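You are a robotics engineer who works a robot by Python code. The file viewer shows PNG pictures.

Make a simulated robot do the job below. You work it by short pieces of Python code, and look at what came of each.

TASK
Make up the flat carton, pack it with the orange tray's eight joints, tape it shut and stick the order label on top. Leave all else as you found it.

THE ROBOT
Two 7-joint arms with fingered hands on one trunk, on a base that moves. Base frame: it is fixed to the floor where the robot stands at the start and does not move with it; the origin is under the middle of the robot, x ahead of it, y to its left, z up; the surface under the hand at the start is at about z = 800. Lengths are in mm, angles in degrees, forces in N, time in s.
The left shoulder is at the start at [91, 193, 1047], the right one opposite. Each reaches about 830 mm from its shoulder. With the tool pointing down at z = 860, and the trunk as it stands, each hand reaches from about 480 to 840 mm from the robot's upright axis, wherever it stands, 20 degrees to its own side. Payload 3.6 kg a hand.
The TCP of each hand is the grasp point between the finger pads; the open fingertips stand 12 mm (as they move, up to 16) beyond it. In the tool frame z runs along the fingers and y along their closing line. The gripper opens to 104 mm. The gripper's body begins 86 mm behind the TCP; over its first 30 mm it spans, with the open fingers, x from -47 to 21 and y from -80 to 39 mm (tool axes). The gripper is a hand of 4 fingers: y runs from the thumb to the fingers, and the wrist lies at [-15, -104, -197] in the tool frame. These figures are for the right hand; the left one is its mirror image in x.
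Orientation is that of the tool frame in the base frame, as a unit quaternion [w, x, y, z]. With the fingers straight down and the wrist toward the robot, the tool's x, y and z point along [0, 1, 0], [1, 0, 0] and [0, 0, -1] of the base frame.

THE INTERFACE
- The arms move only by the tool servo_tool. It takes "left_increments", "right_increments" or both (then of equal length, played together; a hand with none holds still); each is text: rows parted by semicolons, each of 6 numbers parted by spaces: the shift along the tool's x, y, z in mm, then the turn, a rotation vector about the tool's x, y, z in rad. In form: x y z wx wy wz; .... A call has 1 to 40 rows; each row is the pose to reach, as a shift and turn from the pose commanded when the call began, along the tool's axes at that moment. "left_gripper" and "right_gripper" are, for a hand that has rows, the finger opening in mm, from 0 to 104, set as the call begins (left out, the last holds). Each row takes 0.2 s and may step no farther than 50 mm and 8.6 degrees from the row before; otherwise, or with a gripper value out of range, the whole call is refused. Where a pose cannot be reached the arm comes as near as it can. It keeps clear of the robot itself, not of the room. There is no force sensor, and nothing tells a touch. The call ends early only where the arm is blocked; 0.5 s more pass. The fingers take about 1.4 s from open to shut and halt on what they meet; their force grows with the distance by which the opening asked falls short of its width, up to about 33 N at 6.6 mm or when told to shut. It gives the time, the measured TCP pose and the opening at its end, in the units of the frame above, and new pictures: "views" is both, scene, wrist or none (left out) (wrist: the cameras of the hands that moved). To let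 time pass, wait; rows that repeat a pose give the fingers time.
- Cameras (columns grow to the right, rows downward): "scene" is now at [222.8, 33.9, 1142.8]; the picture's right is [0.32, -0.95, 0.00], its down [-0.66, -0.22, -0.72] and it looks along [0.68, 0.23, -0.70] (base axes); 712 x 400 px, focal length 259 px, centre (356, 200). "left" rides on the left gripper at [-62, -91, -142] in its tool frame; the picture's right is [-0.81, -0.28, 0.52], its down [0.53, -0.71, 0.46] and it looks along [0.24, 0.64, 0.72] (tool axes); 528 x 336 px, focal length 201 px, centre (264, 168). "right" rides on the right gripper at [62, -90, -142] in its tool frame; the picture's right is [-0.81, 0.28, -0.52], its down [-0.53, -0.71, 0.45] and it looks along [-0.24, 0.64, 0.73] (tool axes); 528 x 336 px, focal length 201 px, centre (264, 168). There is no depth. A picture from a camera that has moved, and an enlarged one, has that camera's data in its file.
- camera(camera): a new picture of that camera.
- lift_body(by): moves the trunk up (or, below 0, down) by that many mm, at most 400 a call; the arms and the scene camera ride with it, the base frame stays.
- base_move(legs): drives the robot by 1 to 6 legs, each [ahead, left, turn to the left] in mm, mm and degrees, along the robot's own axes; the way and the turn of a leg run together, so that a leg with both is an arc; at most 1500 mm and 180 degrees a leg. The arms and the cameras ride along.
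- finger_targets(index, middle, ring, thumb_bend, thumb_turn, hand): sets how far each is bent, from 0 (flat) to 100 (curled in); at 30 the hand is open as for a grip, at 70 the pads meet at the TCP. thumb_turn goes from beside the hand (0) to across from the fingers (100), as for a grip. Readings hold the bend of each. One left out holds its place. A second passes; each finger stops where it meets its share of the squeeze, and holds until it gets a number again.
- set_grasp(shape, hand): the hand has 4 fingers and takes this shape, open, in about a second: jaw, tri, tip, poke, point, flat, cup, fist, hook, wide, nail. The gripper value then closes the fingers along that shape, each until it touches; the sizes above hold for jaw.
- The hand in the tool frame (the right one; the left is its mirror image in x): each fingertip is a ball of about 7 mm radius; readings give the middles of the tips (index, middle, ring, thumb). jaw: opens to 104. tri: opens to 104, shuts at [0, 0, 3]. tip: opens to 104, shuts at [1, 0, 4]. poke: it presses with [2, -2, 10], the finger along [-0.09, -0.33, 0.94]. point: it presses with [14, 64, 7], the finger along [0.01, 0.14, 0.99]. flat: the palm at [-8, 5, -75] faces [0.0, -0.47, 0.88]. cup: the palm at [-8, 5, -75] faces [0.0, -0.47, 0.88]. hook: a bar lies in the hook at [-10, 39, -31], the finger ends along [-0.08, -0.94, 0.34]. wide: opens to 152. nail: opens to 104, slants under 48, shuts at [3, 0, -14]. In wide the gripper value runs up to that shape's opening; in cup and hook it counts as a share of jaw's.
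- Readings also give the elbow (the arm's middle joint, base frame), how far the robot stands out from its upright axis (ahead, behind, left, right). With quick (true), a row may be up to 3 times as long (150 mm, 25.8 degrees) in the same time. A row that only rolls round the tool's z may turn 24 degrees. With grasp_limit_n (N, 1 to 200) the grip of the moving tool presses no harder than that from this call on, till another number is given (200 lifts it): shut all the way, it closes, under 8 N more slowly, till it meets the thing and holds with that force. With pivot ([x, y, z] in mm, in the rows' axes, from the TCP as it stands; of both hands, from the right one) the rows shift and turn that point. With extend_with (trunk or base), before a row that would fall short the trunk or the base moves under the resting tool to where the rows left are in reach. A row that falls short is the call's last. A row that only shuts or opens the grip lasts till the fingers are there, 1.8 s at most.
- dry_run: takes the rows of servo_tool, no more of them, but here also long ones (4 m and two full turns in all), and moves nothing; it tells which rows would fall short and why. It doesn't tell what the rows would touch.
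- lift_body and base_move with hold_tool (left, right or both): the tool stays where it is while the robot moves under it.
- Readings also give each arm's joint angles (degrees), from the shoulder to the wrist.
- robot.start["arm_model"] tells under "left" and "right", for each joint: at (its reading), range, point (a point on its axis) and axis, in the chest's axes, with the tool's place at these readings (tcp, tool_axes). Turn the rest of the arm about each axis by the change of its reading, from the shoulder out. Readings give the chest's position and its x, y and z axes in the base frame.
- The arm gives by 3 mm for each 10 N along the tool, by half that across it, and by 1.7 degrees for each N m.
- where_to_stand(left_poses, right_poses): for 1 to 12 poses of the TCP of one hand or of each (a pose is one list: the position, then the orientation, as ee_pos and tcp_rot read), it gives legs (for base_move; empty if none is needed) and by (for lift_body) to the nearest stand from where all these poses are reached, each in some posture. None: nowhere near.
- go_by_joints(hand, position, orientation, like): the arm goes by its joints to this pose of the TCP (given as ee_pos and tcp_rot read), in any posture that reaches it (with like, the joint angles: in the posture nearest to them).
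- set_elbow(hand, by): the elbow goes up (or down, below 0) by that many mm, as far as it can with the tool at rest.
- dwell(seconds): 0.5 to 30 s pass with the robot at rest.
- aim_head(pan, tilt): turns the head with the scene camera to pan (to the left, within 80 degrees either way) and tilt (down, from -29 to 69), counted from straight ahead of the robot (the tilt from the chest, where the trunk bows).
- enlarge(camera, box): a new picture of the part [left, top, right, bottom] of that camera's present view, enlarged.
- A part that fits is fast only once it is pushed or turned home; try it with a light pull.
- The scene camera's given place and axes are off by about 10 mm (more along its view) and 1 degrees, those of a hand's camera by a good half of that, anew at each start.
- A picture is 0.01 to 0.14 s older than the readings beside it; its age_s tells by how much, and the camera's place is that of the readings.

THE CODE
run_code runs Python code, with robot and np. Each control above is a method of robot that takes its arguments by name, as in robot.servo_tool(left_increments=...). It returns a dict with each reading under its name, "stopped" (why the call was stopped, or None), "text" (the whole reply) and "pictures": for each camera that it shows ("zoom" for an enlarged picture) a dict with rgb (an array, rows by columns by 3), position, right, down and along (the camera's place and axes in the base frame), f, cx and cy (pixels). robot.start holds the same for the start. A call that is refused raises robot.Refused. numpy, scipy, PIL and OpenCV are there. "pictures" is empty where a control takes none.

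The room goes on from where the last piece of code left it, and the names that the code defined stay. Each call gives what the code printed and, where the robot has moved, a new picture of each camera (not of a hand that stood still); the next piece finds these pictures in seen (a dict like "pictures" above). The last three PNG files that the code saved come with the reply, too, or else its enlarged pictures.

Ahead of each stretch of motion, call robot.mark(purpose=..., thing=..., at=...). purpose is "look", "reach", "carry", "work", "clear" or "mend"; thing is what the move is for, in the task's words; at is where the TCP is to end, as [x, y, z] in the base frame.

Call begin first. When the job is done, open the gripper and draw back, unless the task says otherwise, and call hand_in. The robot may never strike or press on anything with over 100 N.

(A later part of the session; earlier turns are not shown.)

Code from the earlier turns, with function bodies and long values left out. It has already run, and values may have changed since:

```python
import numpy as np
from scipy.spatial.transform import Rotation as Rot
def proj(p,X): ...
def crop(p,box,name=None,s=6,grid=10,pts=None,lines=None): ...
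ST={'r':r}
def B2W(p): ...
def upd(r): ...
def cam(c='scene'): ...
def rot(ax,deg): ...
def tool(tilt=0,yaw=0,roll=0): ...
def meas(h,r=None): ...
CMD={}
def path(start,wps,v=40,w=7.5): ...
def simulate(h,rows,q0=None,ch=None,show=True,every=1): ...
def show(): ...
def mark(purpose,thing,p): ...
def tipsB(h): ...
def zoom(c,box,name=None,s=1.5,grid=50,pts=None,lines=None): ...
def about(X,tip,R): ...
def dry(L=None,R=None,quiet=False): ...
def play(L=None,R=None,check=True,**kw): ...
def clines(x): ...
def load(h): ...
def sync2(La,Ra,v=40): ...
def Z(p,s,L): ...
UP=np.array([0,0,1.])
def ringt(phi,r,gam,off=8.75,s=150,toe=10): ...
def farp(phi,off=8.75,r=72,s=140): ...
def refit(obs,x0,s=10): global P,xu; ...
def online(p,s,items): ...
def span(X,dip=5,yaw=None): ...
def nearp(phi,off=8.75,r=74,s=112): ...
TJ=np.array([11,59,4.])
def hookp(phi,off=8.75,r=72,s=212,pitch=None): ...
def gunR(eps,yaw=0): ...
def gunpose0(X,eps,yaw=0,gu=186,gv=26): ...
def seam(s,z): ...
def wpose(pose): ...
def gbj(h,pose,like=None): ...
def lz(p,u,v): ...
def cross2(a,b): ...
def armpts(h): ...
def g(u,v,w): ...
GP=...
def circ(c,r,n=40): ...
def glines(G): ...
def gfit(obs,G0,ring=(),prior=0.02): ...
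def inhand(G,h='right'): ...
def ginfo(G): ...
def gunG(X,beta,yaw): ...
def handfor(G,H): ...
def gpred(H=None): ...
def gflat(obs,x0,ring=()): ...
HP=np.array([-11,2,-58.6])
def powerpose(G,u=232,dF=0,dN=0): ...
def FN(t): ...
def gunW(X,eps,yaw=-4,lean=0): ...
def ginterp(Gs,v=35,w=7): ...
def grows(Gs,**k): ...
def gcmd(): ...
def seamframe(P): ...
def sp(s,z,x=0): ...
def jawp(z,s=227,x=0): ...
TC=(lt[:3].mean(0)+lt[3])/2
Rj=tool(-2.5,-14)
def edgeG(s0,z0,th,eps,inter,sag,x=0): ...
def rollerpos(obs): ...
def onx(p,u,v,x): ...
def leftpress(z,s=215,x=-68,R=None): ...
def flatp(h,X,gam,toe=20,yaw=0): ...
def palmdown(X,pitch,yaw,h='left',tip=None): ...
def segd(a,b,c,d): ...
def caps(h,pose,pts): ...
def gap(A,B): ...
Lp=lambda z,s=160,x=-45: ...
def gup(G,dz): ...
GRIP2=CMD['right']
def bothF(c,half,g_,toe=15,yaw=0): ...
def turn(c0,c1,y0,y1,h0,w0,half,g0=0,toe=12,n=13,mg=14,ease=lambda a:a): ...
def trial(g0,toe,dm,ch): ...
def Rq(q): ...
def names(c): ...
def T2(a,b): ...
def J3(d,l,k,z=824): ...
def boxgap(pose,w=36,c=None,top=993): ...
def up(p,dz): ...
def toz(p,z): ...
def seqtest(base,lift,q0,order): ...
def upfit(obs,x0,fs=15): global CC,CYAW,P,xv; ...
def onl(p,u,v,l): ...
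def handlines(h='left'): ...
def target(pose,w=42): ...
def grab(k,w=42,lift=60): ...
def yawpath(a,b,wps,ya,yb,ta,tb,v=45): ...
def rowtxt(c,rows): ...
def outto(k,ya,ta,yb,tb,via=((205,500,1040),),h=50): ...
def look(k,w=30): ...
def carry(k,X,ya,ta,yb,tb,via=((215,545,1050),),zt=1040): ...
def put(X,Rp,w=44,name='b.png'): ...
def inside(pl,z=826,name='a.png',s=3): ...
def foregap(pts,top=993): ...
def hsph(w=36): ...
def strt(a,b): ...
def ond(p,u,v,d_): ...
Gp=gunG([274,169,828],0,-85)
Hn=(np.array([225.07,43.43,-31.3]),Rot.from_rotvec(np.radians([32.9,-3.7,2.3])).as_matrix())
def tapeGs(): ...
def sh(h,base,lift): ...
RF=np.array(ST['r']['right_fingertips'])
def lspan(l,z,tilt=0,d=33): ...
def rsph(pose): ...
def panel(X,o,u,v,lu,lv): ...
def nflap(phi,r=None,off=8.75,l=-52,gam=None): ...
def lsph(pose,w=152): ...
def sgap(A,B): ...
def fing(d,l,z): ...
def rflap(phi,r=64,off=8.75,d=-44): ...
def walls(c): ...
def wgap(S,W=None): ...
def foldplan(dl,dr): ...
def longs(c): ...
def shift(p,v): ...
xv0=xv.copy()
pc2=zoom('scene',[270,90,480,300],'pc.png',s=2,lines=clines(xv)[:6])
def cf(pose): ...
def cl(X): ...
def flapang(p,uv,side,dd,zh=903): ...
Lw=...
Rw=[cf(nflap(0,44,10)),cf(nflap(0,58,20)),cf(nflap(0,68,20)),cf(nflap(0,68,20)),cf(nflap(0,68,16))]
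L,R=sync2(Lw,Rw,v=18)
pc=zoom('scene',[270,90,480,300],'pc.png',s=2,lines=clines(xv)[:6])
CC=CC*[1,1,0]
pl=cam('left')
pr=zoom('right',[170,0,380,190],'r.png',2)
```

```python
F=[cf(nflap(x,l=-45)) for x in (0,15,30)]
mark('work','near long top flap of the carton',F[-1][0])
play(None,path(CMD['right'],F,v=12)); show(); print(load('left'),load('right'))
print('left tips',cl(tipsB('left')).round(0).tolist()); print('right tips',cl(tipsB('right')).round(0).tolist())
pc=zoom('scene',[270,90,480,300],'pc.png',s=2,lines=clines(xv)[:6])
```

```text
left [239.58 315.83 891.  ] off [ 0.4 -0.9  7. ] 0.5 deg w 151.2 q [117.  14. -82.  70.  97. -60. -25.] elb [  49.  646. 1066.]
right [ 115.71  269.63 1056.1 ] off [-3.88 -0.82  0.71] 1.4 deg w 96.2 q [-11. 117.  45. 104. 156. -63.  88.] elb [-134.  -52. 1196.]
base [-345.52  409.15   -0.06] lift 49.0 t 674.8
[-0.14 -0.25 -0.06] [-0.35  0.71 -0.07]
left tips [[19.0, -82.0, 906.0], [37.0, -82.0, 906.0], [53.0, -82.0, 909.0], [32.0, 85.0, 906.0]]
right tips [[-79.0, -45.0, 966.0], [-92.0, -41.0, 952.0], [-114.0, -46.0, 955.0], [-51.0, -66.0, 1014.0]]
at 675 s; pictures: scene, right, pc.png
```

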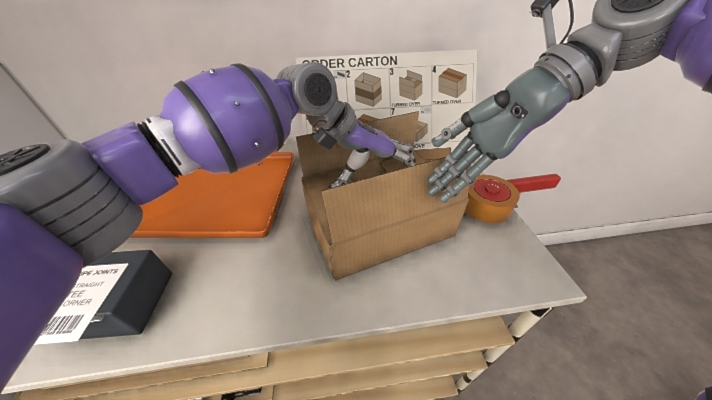

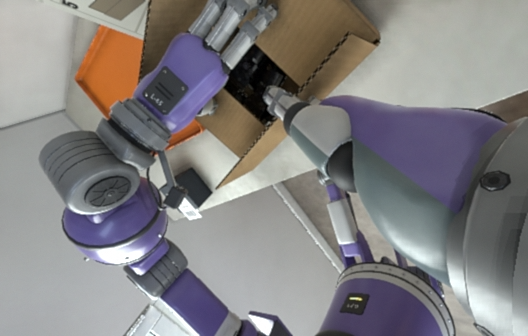

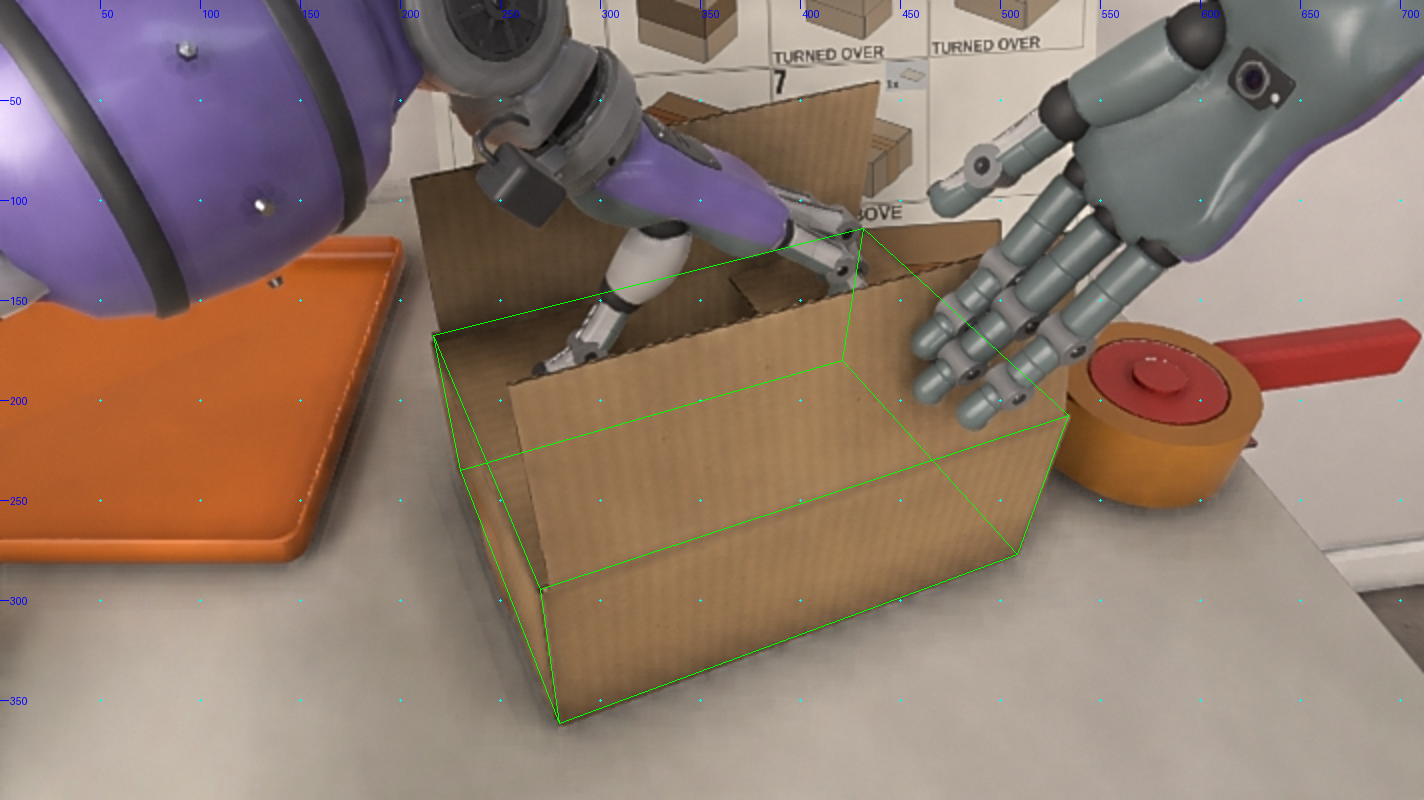

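```python
F=[cf(nflap(x,l=-45)) for x in (45,60,75,85,94)]
print([sgap(lsph(meas('left')),rsph(b)) for b in F])
mark('work','near long top flap of the carton',F[-1][0])
play(None,path(CMD['right'],F,v=14)); show(); print(load('left'),load('right'))
print('left tips',cl(tipsB('left')).round(0).tolist()); print('right tips',cl(tipsB('right')).round(0).tolist())
pc=zoom('scene',[270,90,480,300],'pc.png',s=2,lines=clines(xv)[:6])
```

```text
[51, 40, 31, 24, 21]
left [239.71 317.25 889.9 ] off [0.53 0.53 5.9 ] 0.6 deg w 151.2 q [117.  14. -82.  70.  97. -60. -25.] elb [  49.  646. 1066.]
right [ 170.28  283.65 1018.2 ] off [-3.43 -0.19  4.3 ] 0.2 deg w 0.1 q [-30. 125.  59.  91. 154. -66.  87.] elb [ -76.  -28. 1168.]
base [-345.52  409.15   -0.06] lift 49.0 t 676.9
[-0.22 -0.2  -0.12] [-0.08  0.09 -0.06]
left tips [[20.0, -81.0, 905.0], [37.0, -81.0, 905.0], [54.0, -81.0, 908.0], [32.0, 88.0, 906.0]]
right tips [[-18.0, -44.0, 927.0], [-41.0, -35.0, 918.0], [-62.0, -45.0, 918.0], [3.0, -65.0, 973.0]]
at 677 s; pictures: scene, right, pc.png
```

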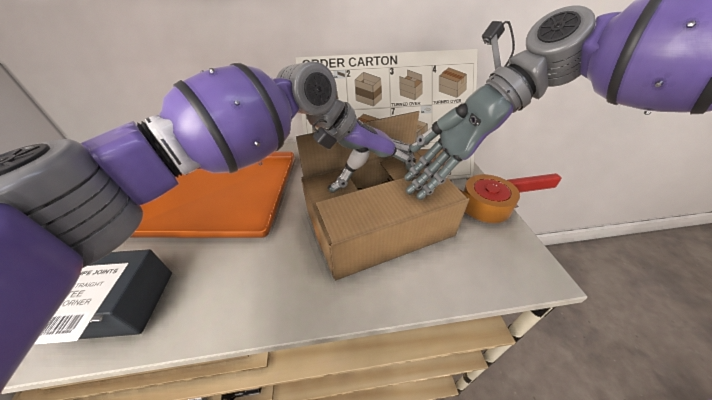

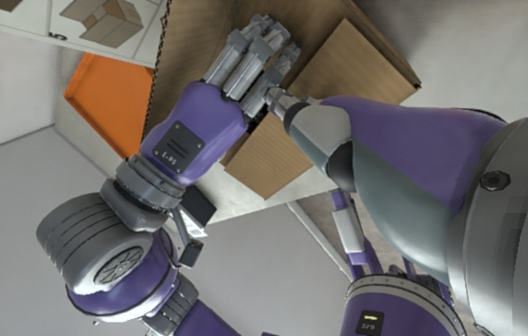

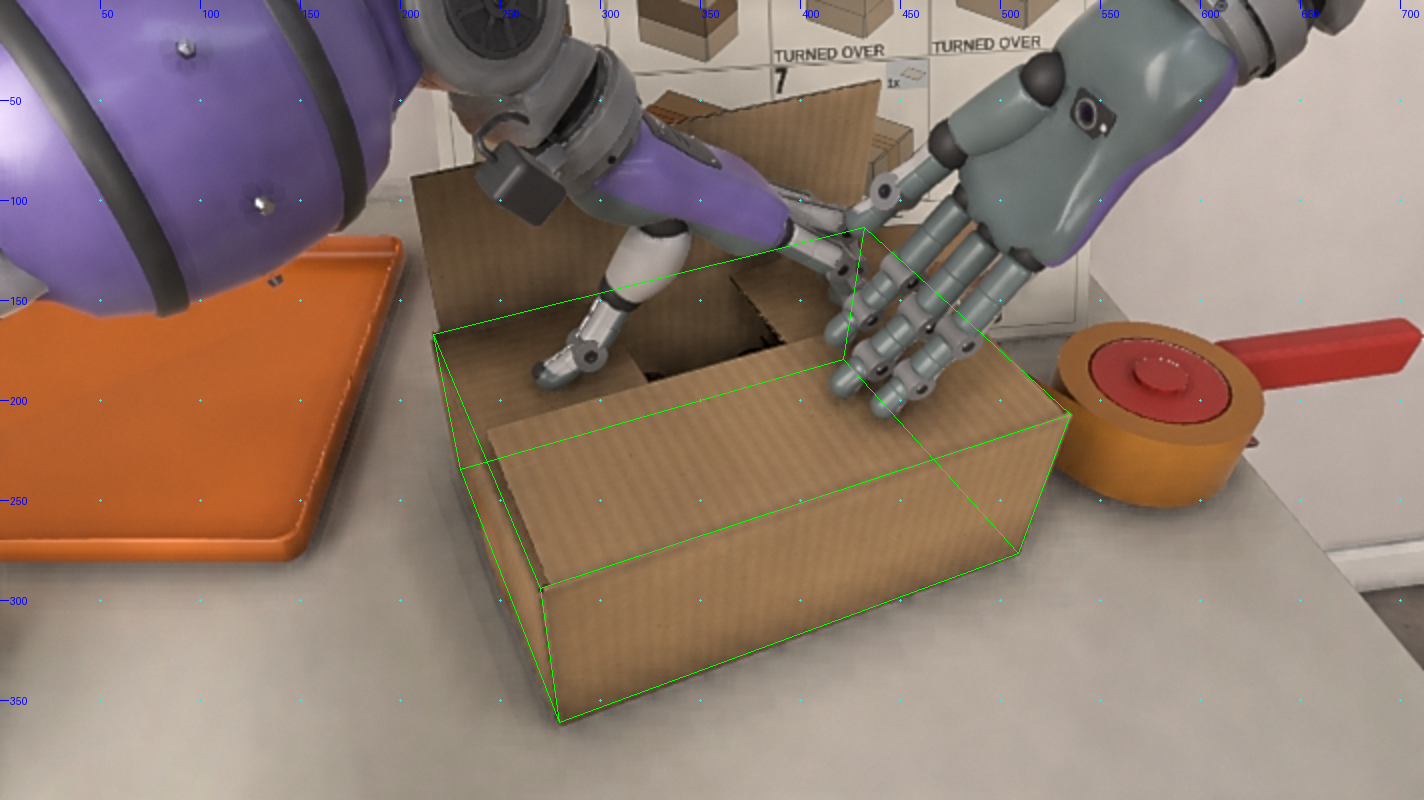

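```python
def rigid(pose,C_from,y_from,C_to,y_to):
    Rz=rot([0,0,1],y_to-y_from); return C_to+Rz@(pose[0]-C_from),Rz@pose[1]
Ct=np.array([160.,326,0]); yt=-0.5
a=CMD['left']; b=shift(CMD['right'],[0,0,-3])
L=[a]+[rigid(a,CC,CYAW,CC+(Ct-CC)*t,CYAW+(yt-CYAW)*t) for t in np.linspace(0,1,9)[1:]]
R=[b]+[rigid(b,CC,CYAW,CC+(Ct-CC)*t,CYAW+(yt-CYAW)*t) for t in np.linspace(0,1,9)[1:]]
mark('mend','carton, back to its working place',L[-1][0])
play(L,R); show(); print(load('left'),load('right'))
pc=zoom('scene',[270,90,510,310],'pc.png',s=2)
```

```text
left [189.96 327.3  888.5 ] off [ 1.65 -0.52  4.5 ] 0.8 deg w 151.7 q [115.  18. -79.  80. 101. -65. -34.] elb [  42.  670. 1056.]
right [ 119.27  311.09 1015.8 ] off [ 2.54 -1.14  4.9 ] 2.4 deg w 0.1 q [-18. 113.  52. 119. 138. -44. 113.] elb [-142.  -67. 1168.]
base [-345.52  409.15   -0.06] lift 49.0 t 679.2
[-0.17 -0.23  0.39] [-0.6  -1.25 -0.01]
at 679 s; pictures: scene, right, left, pc.png
```

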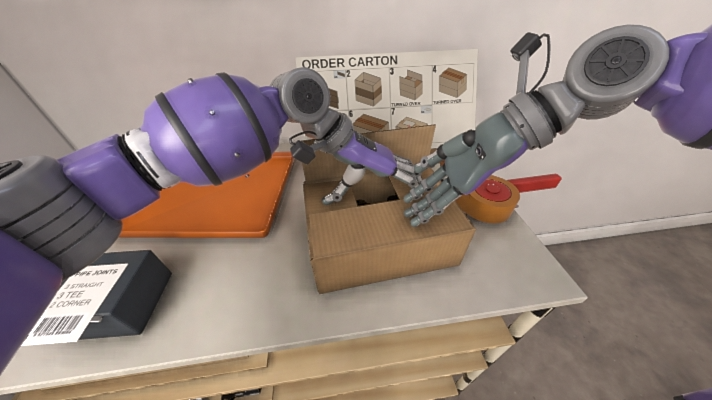

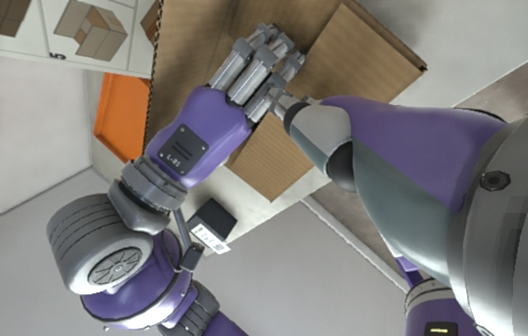

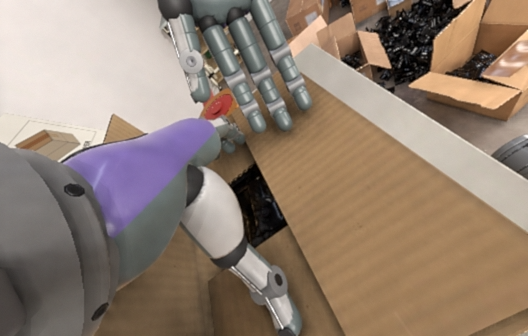

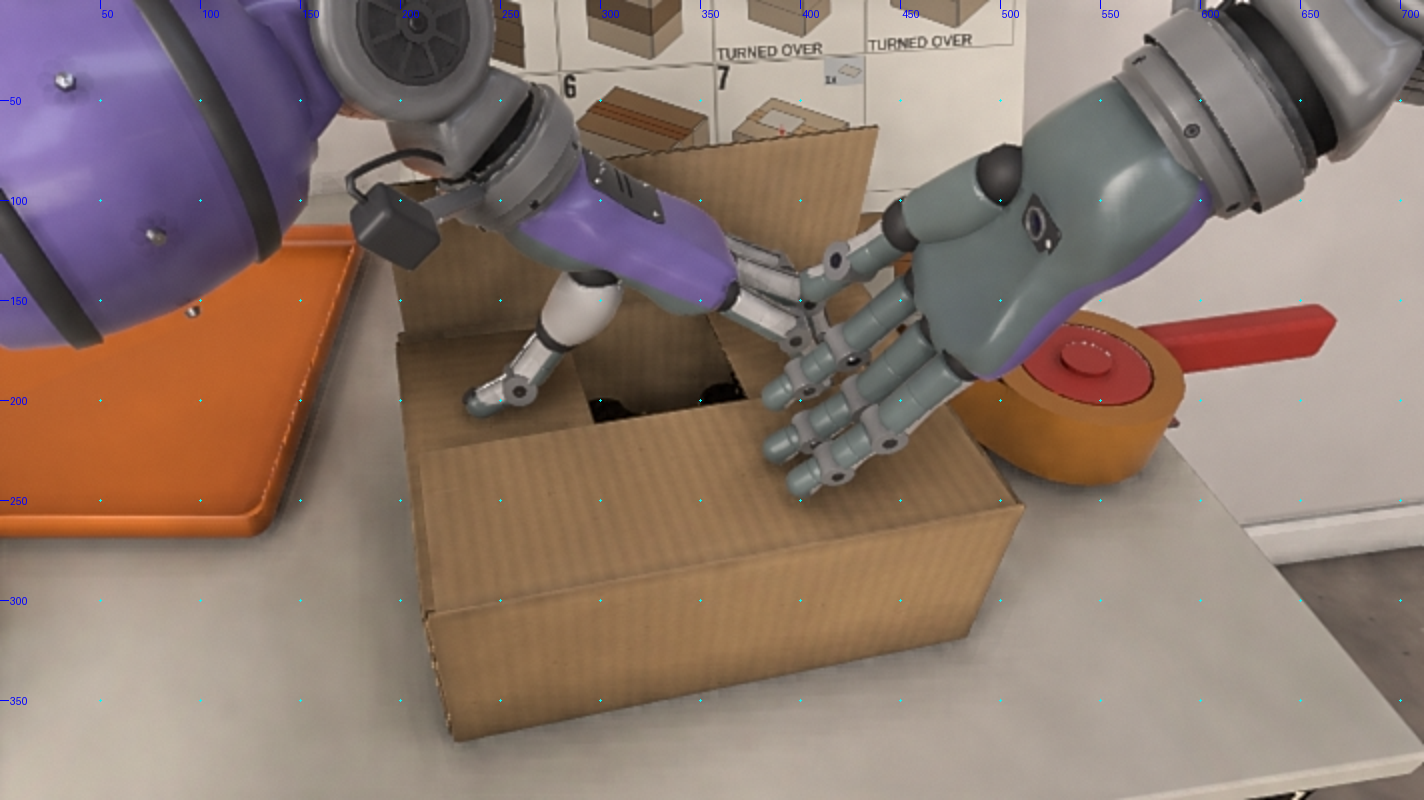

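```python
upfit(Z(pc,2,[('Af',428,616),('Ar',454,740),('Dr',967,635),('Df',1022,505),('Bf',399,341),('CBfC',878,126)]),xv0,fs=25)
CC=CC*[1,1,0]
print('left tips',cl(tipsB('left')).round(0).tolist()); print('right tips',cl(tipsB('right')).round(0).tolist())
```

```text
pos [ 71.88 440.58 904.9 ] rot [-3.09 90.03  3.01] theta 89.8 front [-1.  0. -0. -0.] rear [90. 90. 90. 90.] res mm 1.3
[]
{'Af': array([ 72., 441., 905.]), 'Bf': array([252., 452., 905.]), 'Cf': array([269., 193., 905.]), 'Df': array([ 89., 181., 905.])} [170.5 316.7 904.9] 3.9
left tips [[5.0, -73.0, 904.0], [22.0, -73.0, 902.0], [40.0, -75.0, 907.0], [26.0, 95.0, 905.0]]
right tips [[-22.0, -37.0, 927.0], [-43.0, -33.0, 913.0], [-66.0, -35.0, 915.0], [-4.0, -58.0, 973.0]]
at 679 s; pictures: none, as the robot has not moved
```

```python
print(TJ,TC,Rot.from_matrix(Rj@tool(-3,-14).T).magnitude())
LJ=np.array([[-6,48,4.],[11,48,5],[28,49,1],[0,-49,3]])
def lfar(d,z,l=92,tilt=-8,yaw=-10): return cf(about(CC+[d,l+8,z],LJ[1],tool(tilt,yaw)))
def tc(d,l,z,tilt,yaw): return cf((CC+[d,l,z],tool(tilt,yaw)))
a=CMD['left']
L0=[shift(a,[3,2,14]),shift(a,[10,6,45])]
Lw=[tc(32,35,985,-2,-76),tc(45,65,1018,-5,-45),lfar(112,1008),lfar(112,974)]
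L1=path(L0[-1],Lw,v=40,w=8.2)
sim=simulate('left',L0+L1,show=False)
farw=[(CC+rot([0,0,1],CYAW)@np.array([90,-130,801.]),rot([0,0,1],CYAW)@np.array([0,1.,0]),UP,260,194)]
for i,(p_,s_) in enumerate(zip(L0+L1,sim)):
    w=np.interp(i,[1,5],[152,82]); T=cl(p_[0]+LJ@p_[1].T)
    print(T[1].round(0),T[3].round(0),'far',wgap(lsph(p_,w),farw),'R',sgap(lsph(p_,w),rsph(meas('right'))),'q',s_[0].round(0),'err %.0f'%s_[1],'elb',s_[3][3].round(0))
Pw=[lfar(99,973),lfar(75,971),lfar(50,962),lfar(46,940,tilt=-6),lfar(46,916,tilt=-3,yaw=-14),lfar(46,906,tilt=-3,yaw=-14)]
L2=path(L1[-1],Pw,v=14)
sim2=simulate('left',L2,q0=sim[-1][0],show=False)
for p_,s_ in list(zip(L2,sim2))[::2]+[(L2[-1],sim2[-1])]:
    T=cl(p_[0]+LJ@p_[1].T); print(T.round(0).tolist(),'R',sgap(lsph(p_,82),rsph(meas('right'))),'q',s_[0].round(0),'err %.0f'%s_[1],'elb',s_[3][3].round(0))
dry(L0+L1+L2)
```

```text
[11. 59.  4.] [ 5.55 -0.08  3.18] 0.00872664625997165
[ 28. -37. 893.] [ 27.  60. 895.] far 21.3 R 18 q [116.  18. -79.  79. 102. -66. -35.] err 0 elb [  43.  668. 1061.]
[ 35. -34. 924.] [ 34.  64. 926.] far 20.8 R 9 q [119.  17. -77.  77. 104. -70. -35.] err 0 elb [  45.  665. 1077.]
[ 41. -26. 942.] [ 29.  71. 945.] far 19.6 R 21 q [122.  20. -78.  81. 102. -68. -26.] err 0 elb [  43.  676. 1091.]
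[ 48. -18. 960.] [ 25.  77. 964.] far 13.7 R 29 q [124.  21. -78.  84. 100. -68. -17.] err 0 elb [  40.  685. 1105.]
[ 54.  -9. 978.] [ 20.  83. 984.] far 7.9 R 44 q [127.  23. -79.  86.  98. -68.  -8.] err 0 elb [  37.  692. 1120.]
[ 63.   2. 986.] [ 17.  88. 993.] far 1.8 R 62 q [130.  24. -80.  88.  95. -68.   2.] err 0 elb [  34.  698. 1131.]
[ 71.  14. 994.] [  14.   93. 1001.] far -5.6 R 77 q [132.  25. -82.  90.  92. -69.  11.] err 0 elb [  31.  702. 1142.]
[  79.   26. 1001.] [  12.   97. 1010.] far -0.6 R 92 q [134.  25. -83.  91.  90. -70.  20.] err 0 elb [  28.  704. 1153.]
[  86.   39. 1009.] [  10.  100. 1019.] far 7.0 R 108 q [136.  25. -84.  92.  88. -72.  28.] err 0 elb [  26.  705. 1163.]
[  93.   51. 1009.] [  10.  102. 1020.] far 6.7 R 120 q [137.  25. -85.  92.  86. -74.  36.] err 0 elb [  24.  705. 1168.]
[  99.   63. 1008.] [  11.  103. 1021.] far 6.3 R 133 q [139.  25. -87.  92.  84. -76.  43.] err 0 elb [  23.  704. 1173.]
[ 104.   75. 1008.] [  12.  104. 1022.] far 7.7 R 146 q [140.  25. -88.  92.  83. -78.  50.] err 0 elb [  23.  702. 1178.]
[ 108.   88. 1008.] [  13.  105. 1023.] far 11.1 R 157 q [141.  24. -89.  91.  82. -81.  56.] err 0 elb [  22.  699. 1182.]
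[ 112.  100. 1008.] [  16.  106. 1023.] far 15.2 R 157 q [141.  23. -90.  91.  81. -83.  62.] err 0 elb [  22.  695. 1186.]
[112. 100. 974.] [ 16. 106. 989.] far 10.1 R 139 q [138.  24. -92.  93.  78. -81.  65.] err 0 elb [  26.  699. 1170.]
[[96.0, 83.0, 974.0], [99.0, 100.0, 973.0], [103.0, 116.0, 977.0], [3.0, 106.0, 988.0]] R 135 q [139.  25. -92.  96.  78. -81.  67.] err 0 elb [  24.  704. 1171.]
[[72.0, 83.0, 972.0], [75.0, 100.0, 971.0], [79.0, 116.0, 975.0], [-21.0, 106.0, 986.0]] R 130 q [139.  26. -92. 102.  78. -82.  71.] err 0 elb [  20.  711. 1174.]
[[47.0, 83.0, 963.0], [50.0, 100.0, 962.0], [54.0, 116.0, 966.0], [-46.0, 106.0, 977.0]] R 125 q [139.  28. -92. 108.  77. -83.  76.] err 0 elb [  18.  717. 1173.]
[[43.0, 83.0, 941.0], [46.0, 100.0, 940.0], [50.0, 116.0, 944.0], [-51.0, 106.0, 952.0]] R 117 q [137.  28. -94. 112.  72. -82.  80.] err 0 elb [  20.  720. 1162.]
[[42.0, 83.0, 917.0], [46.0, 100.0, 916.0], [51.0, 116.0, 920.0], [-51.0, 113.0, 923.0]] R 121 q [135.  31. -97. 117.  65. -78.  80.] err 0 elb [  18.  732. 1146.]
[[42.0, 83.0, 907.0], [46.0, 100.0, 906.0], [51.0, 116.0, 910.0], [-51.0, 113.0, 913.0]] R 117 q [134.  31. -97. 117.  64. -77.  81.] err 0 elb [  19.  732. 1141.]
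every row is in reach
at 679 s; pictures: scene
```

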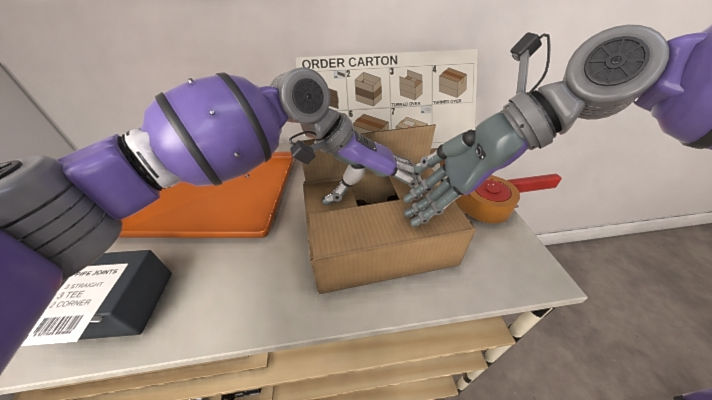

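```python
L0=[shift(a,[5,3,14]),shift(a,[13,14,45])]
Lw=[tc(30,38,1000,-2,-77),tc(42,65,1030,-5,-48),lfar(112,1014),lfar(112,974)]
L1=path(L0[-1],Lw,v=42,w=8.2)
print([(wgap(lsph(p_,np.interp(i,[1,5],[152,82])),farw),sgap(lsph(p_,np.interp(i,[1,5],[152,82])),rsph(meas('right')))) for i,p_ in enumerate(L0+L1)])
mark('reach','far long top flap of the carton',L1[-1][0])
play(L0); play(L1,gl=82); show(); print(load('left'),load('right'))
print('left tips',cl(tipsB('left')).round(0).tolist()); print('right tips',cl(tipsB('right')).round(0).tolist()); print(ST['r']['left_fingertips'])
pc=zoom('scene',[270,90,510,310],'pc.png',s=2,lines=clines(xv)[:6])
```

```text
[(np.float64(19.3), 19), (np.float64(17.4), 16), (np.float64(18.3), 21), (np.float64(14.5), 31), (np.float64(10.7), 47), (np.float64(6.6), 65), (np.float64(6.5), 79), (np.float64(11.6), 93), (np.float64(19.0), 108), (np.float64(17.2), 120), (np.float64(16.0), 133), (np.float64(15.1), 146), (np.float64(16.5), 159), (np.float64(19.3), 158), (np.float64(10.1), 139)]
left [226.84 419.12 984.7 ] off [-0.89  1.03 -0.93] 0.2 deg w 80.7 q [139.  24. -93.  94.  79. -80.  65.] elb [  25.  699. 1174.]
right [ 118.08  310.88 1016.2 ] off [ 1.34 -1.36  5.3 ] 1.3 deg w 0.1 q [-19. 113.  52. 119. 138. -44. 114.] elb [-143.  -64. 1168.]
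base [-345.52  409.15   -0.06] lift 49.0 t 683.9
[0.09 0.   0.06] [-0.45 -0.65 -0.11]
left tips [[108.0, 84.0, 974.0], [111.0, 102.0, 975.0], [115.0, 118.0, 978.0], [15.0, 107.0, 989.0]]
right tips [[-25.0, -37.0, 926.0], [-46.0, -30.0, 912.0], [-69.0, -34.0, 916.0], [-6.0, -58.0, 973.0]]
[[-6.0, 48.0, 4.1], [11.3, 47.2, 3.4], [28.3, 48.5, 0.3], [-0.1, -49.1, 2.8]]
at 684 s; pictures: scene, left, pc.png
```

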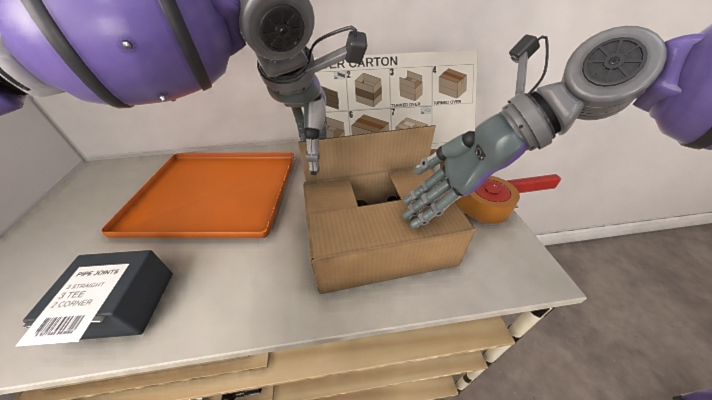

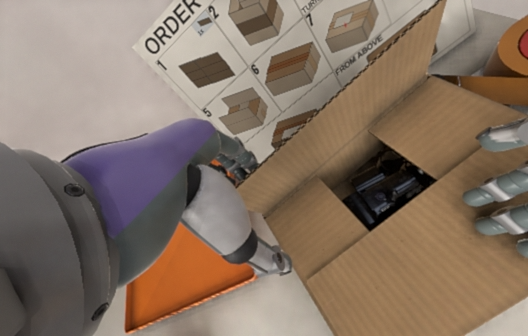

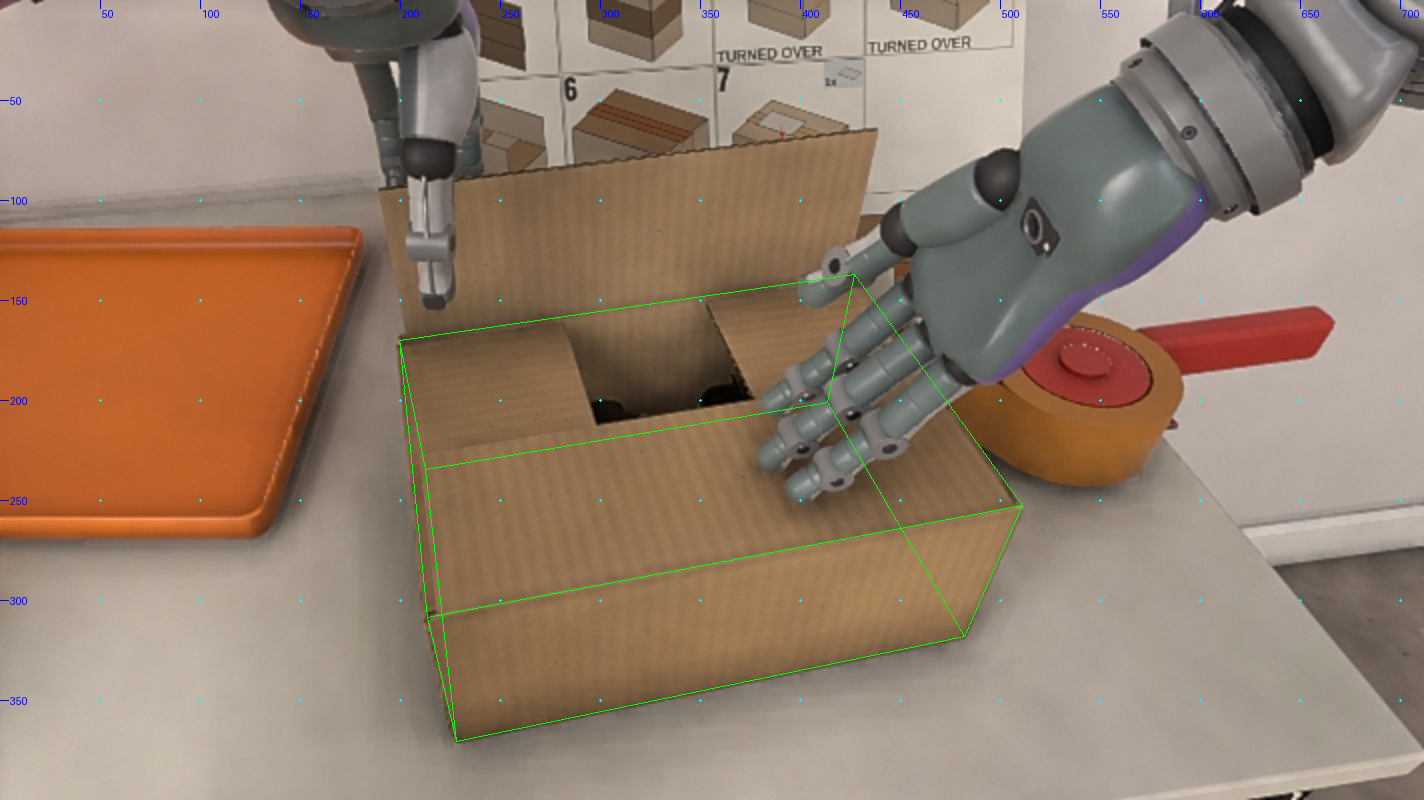

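```python
mark('work','far long top flap of the carton',lfar(62,967)[0])
play(path(CMD['left'],[lfar(99,973),lfar(78,971),lfar(62,967)],v=13)); show(); print(load('left'),load('right'))
print('left tips',cl(tipsB('left')).round(0).tolist()); print('right tips',cl(tipsB('right')).round(0).tolist())
pc=zoom('scene',[270,90,510,310],'pc.png',s=2,lines=clines(xv)[:6])
```

```text
left [181.21 415.97 979.8 ] off [3.36 1.27 1.17] 0.7 deg w 81.7 q [141.  27. -93. 105.  78. -82.  74.] elb [  22.  712. 1178.]
right [ 118.3   310.53 1016.  ] off [ 1.57 -1.7   5.1 ] 1.2 deg w 0.1 q [-18. 113.  52. 119. 138. -44. 114.] elb [-136.  -63. 1165.]
base [-345.52  409.15   -0.06] lift 49.0 t 685.6
[ 0.14 -0.19  0.36] [-0.52 -0.51 -0.06]
left tips [[66.0, 85.0, 971.0], [66.0, 101.0, 969.0], [69.0, 118.0, 973.0], [-31.0, 106.0, 984.0]]
right tips [[-25.0, -38.0, 926.0], [-48.0, -32.0, 912.0], [-69.0, -35.0, 916.0], [-6.0, -59.0, 972.0]]
at 686 s; pictures: scene, left, pc.png
```

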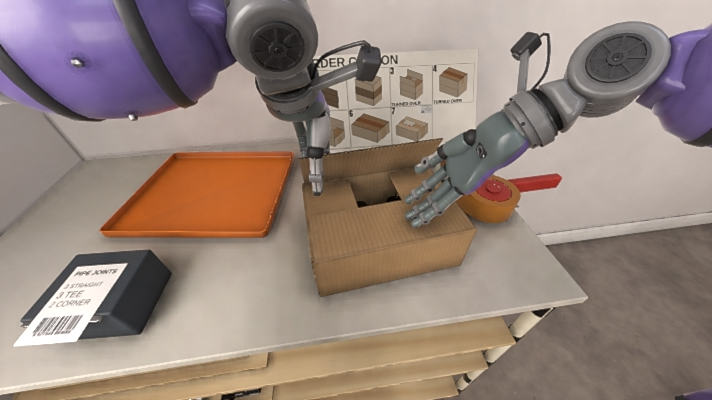

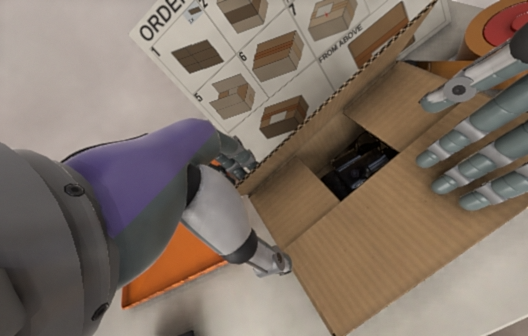

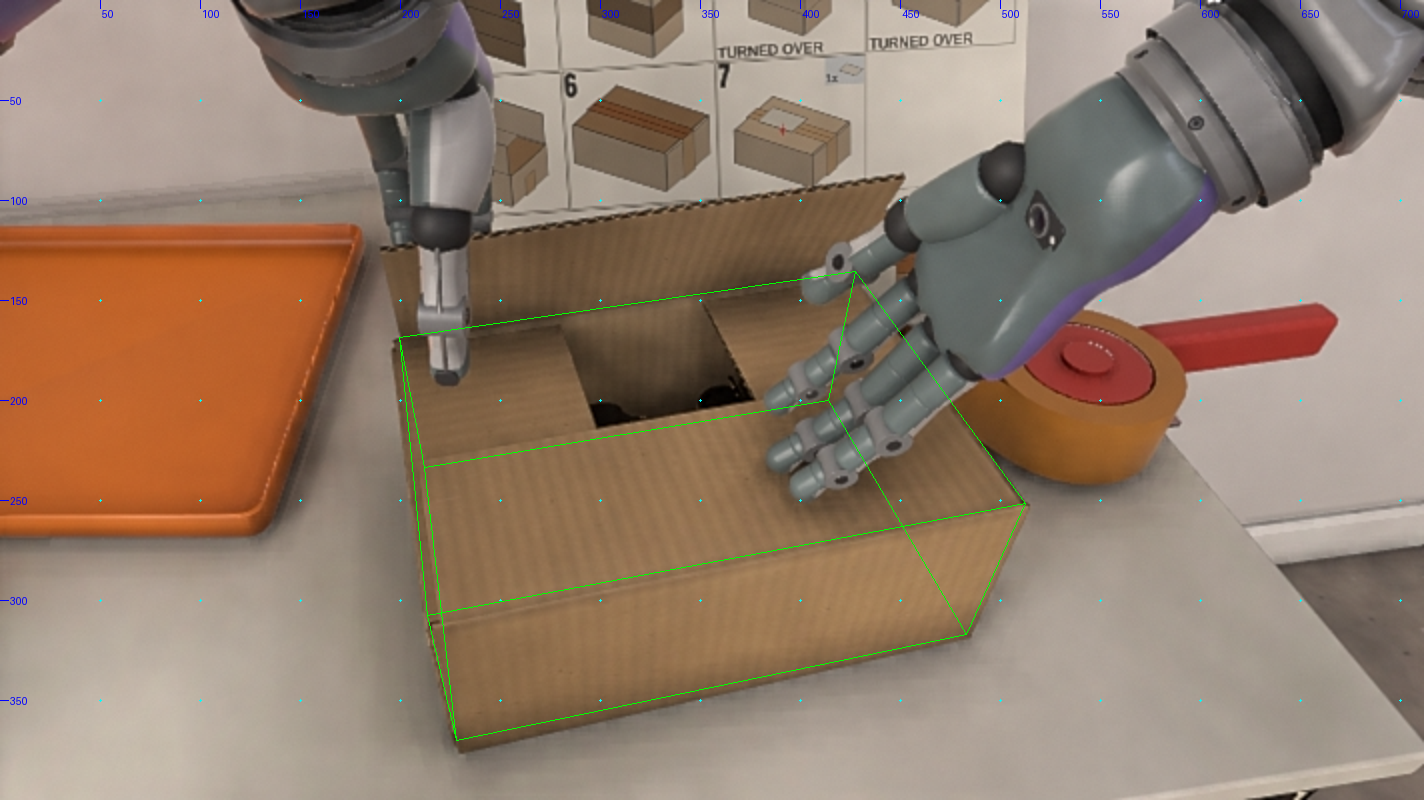

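```python
CC=CC+[-4,1,0]; CYAW=CYAW+0.8
Pw=[lfar(50,960,l=90),lfar(46,940,l=88,tilt=-6),lfar(46,916,l=86,tilt=-2,yaw=-13),lfar(46,905,l=86,tilt=-1,yaw=-13)]
print(cl(Pw[-1][0]+LJ@Pw[-1][1].T).round(0).tolist())
mark('work','far long top flap of the carton',Pw[-1][0])
play(path(CMD['left'],Pw,v=13)); show(); print(load('left'),load('right'))
print('left tips',cl(tipsB('left')).round(0).tolist()); print('right tips',cl(tipsB('right')).round(0).tolist())
pc=zoom('scene',[270,90,510,310],'pc.png',s=2)
```

```text
[[42.0, 77.0, 906.0], [46.0, 94.0, 905.0], [51.0, 110.0, 909.0], [-51.0, 105.0, 909.0]]
left [153.88 409.22 916.1 ] off [-1.8  -1.95  5.26] 1.2 deg w 81.1 q [134.  29. -99. 119.  60. -78.  87.] elb [  21.  724. 1145.]
right [ 116.66  313.02 1017.6 ] off [-0.07  0.79  6.7 ] 0.9 deg w 0.1 q [-19. 113.  52. 119. 138. -44. 114.] elb [-136.  -61. 1172.]
base [-345.52  409.15   -0.06] lift 49.0 t 687.8
[-0.02 -0.72  0.07] [-0.47 -0.26 -0.02]
left tips [[40.0, 74.0, 912.0], [43.0, 92.0, 914.0], [48.0, 109.0, 916.0], [-53.0, 103.0, 913.0]]
right tips [[-24.0, -36.0, 927.0], [-44.0, -29.0, 914.0], [-68.0, -32.0, 917.0], [-5.0, -57.0, 974.0]]
at 688 s; pictures: scene, left, pc.png
```

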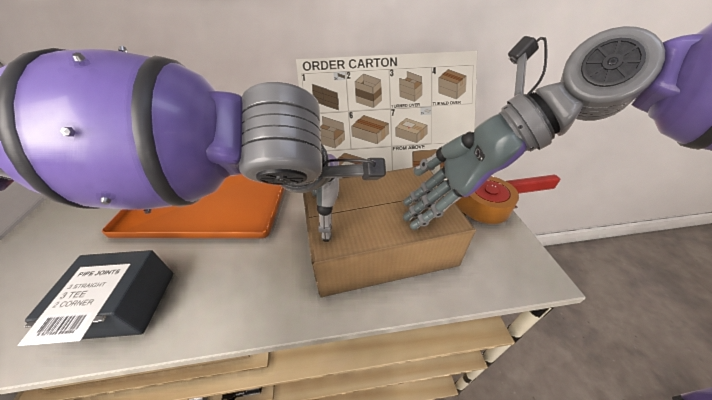

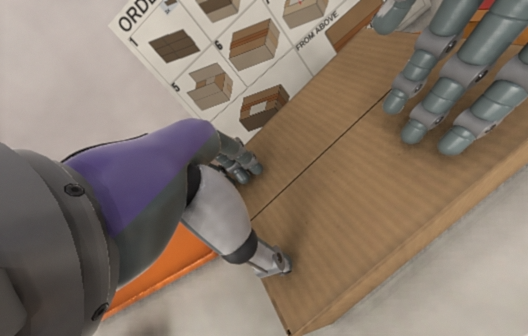

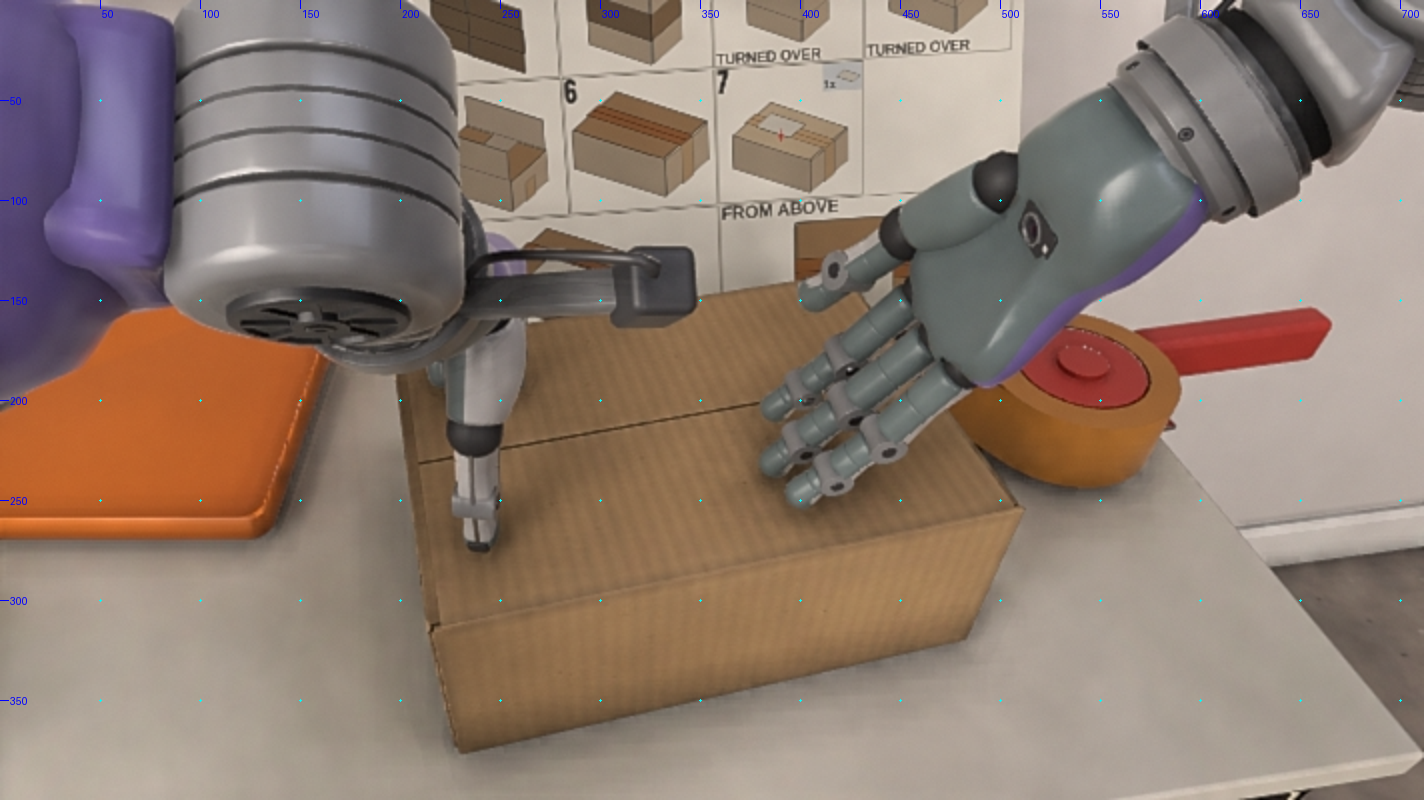

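```python
upfit(Z(pc,2,[('Af',432,627),('Ar',461,752),('Dr',965,638),('Df',1020,507)]),xv,fs=25)
CC=CC*[1,1,0]
print(GP,Gp,GRIP2,Hn,HP)
pg=zoom('scene',[440,140,590,240],'g.png',s=2,lines=glines(Gp))
```

```text
pos [ 66.63 439.31 905.01] rot [-3.91 90.    3.9 ] theta 89.8 front [-1.  0. -0. -0.] rear [90. 90. 90. 90.] res mm 1.1
[]
{'Af': array([ 67., 439., 905.]), 'Bf': array([246., 454., 905.]), 'Cf': array([269., 195., 905.]), 'Df': array([ 89., 180., 905.])} [167.6 317.3 904.9] 5.0
{'roller': array([  0.,   0., -26.]), 'rollerB': array([ 0.,  0., 25.]), 'cap': array([-105. ,  -61.5,  -30. ]), 'core': array([-105. ,  -61.5,  -25. ]), 'bladeT': array([-11. , -25.5, -25.5]), 'rootT': array([-20.5, -16.5, -26. ]), 'bladeB': array([-11. , -25.5,  25.5]), 'plate': array([-177.,  -84.,   26.]), 'hsTL': array([-166. ,  -27.5,  -13. ]), 'heTL': array([-291. ,  -27.5,  -14. ]), 'heTR': array([-292.,  -44.,  -15.]), 'heBR': array([-292.,  -46.,   13.]), 'hsTR': array([-166.,  -46.,  -13.])} (array([274., 169., 828.]), array([[-0.09,  1.  ,  0.  ],
       [ 1.  ,  0.09,  0.  ],
       [ 0.  ,  0.  , -1.  ]])) (array([294.52, -50.02, 775.76]), array([[-0.22,  0.8 ,  0.56],
       [ 0.97,  0.19,  0.12],
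       [-0.01,  0.57, -0.82]])) (array([225.07,  43.43, -31.3 ]), array([[ 1.  , -0.06, -0.05],
       [ 0.02,  0.84, -0.54],
       [ 0.07,  0.54,  0.84]])) [-11.    2.  -58.6]
at 688 s; pictures: g.png
```

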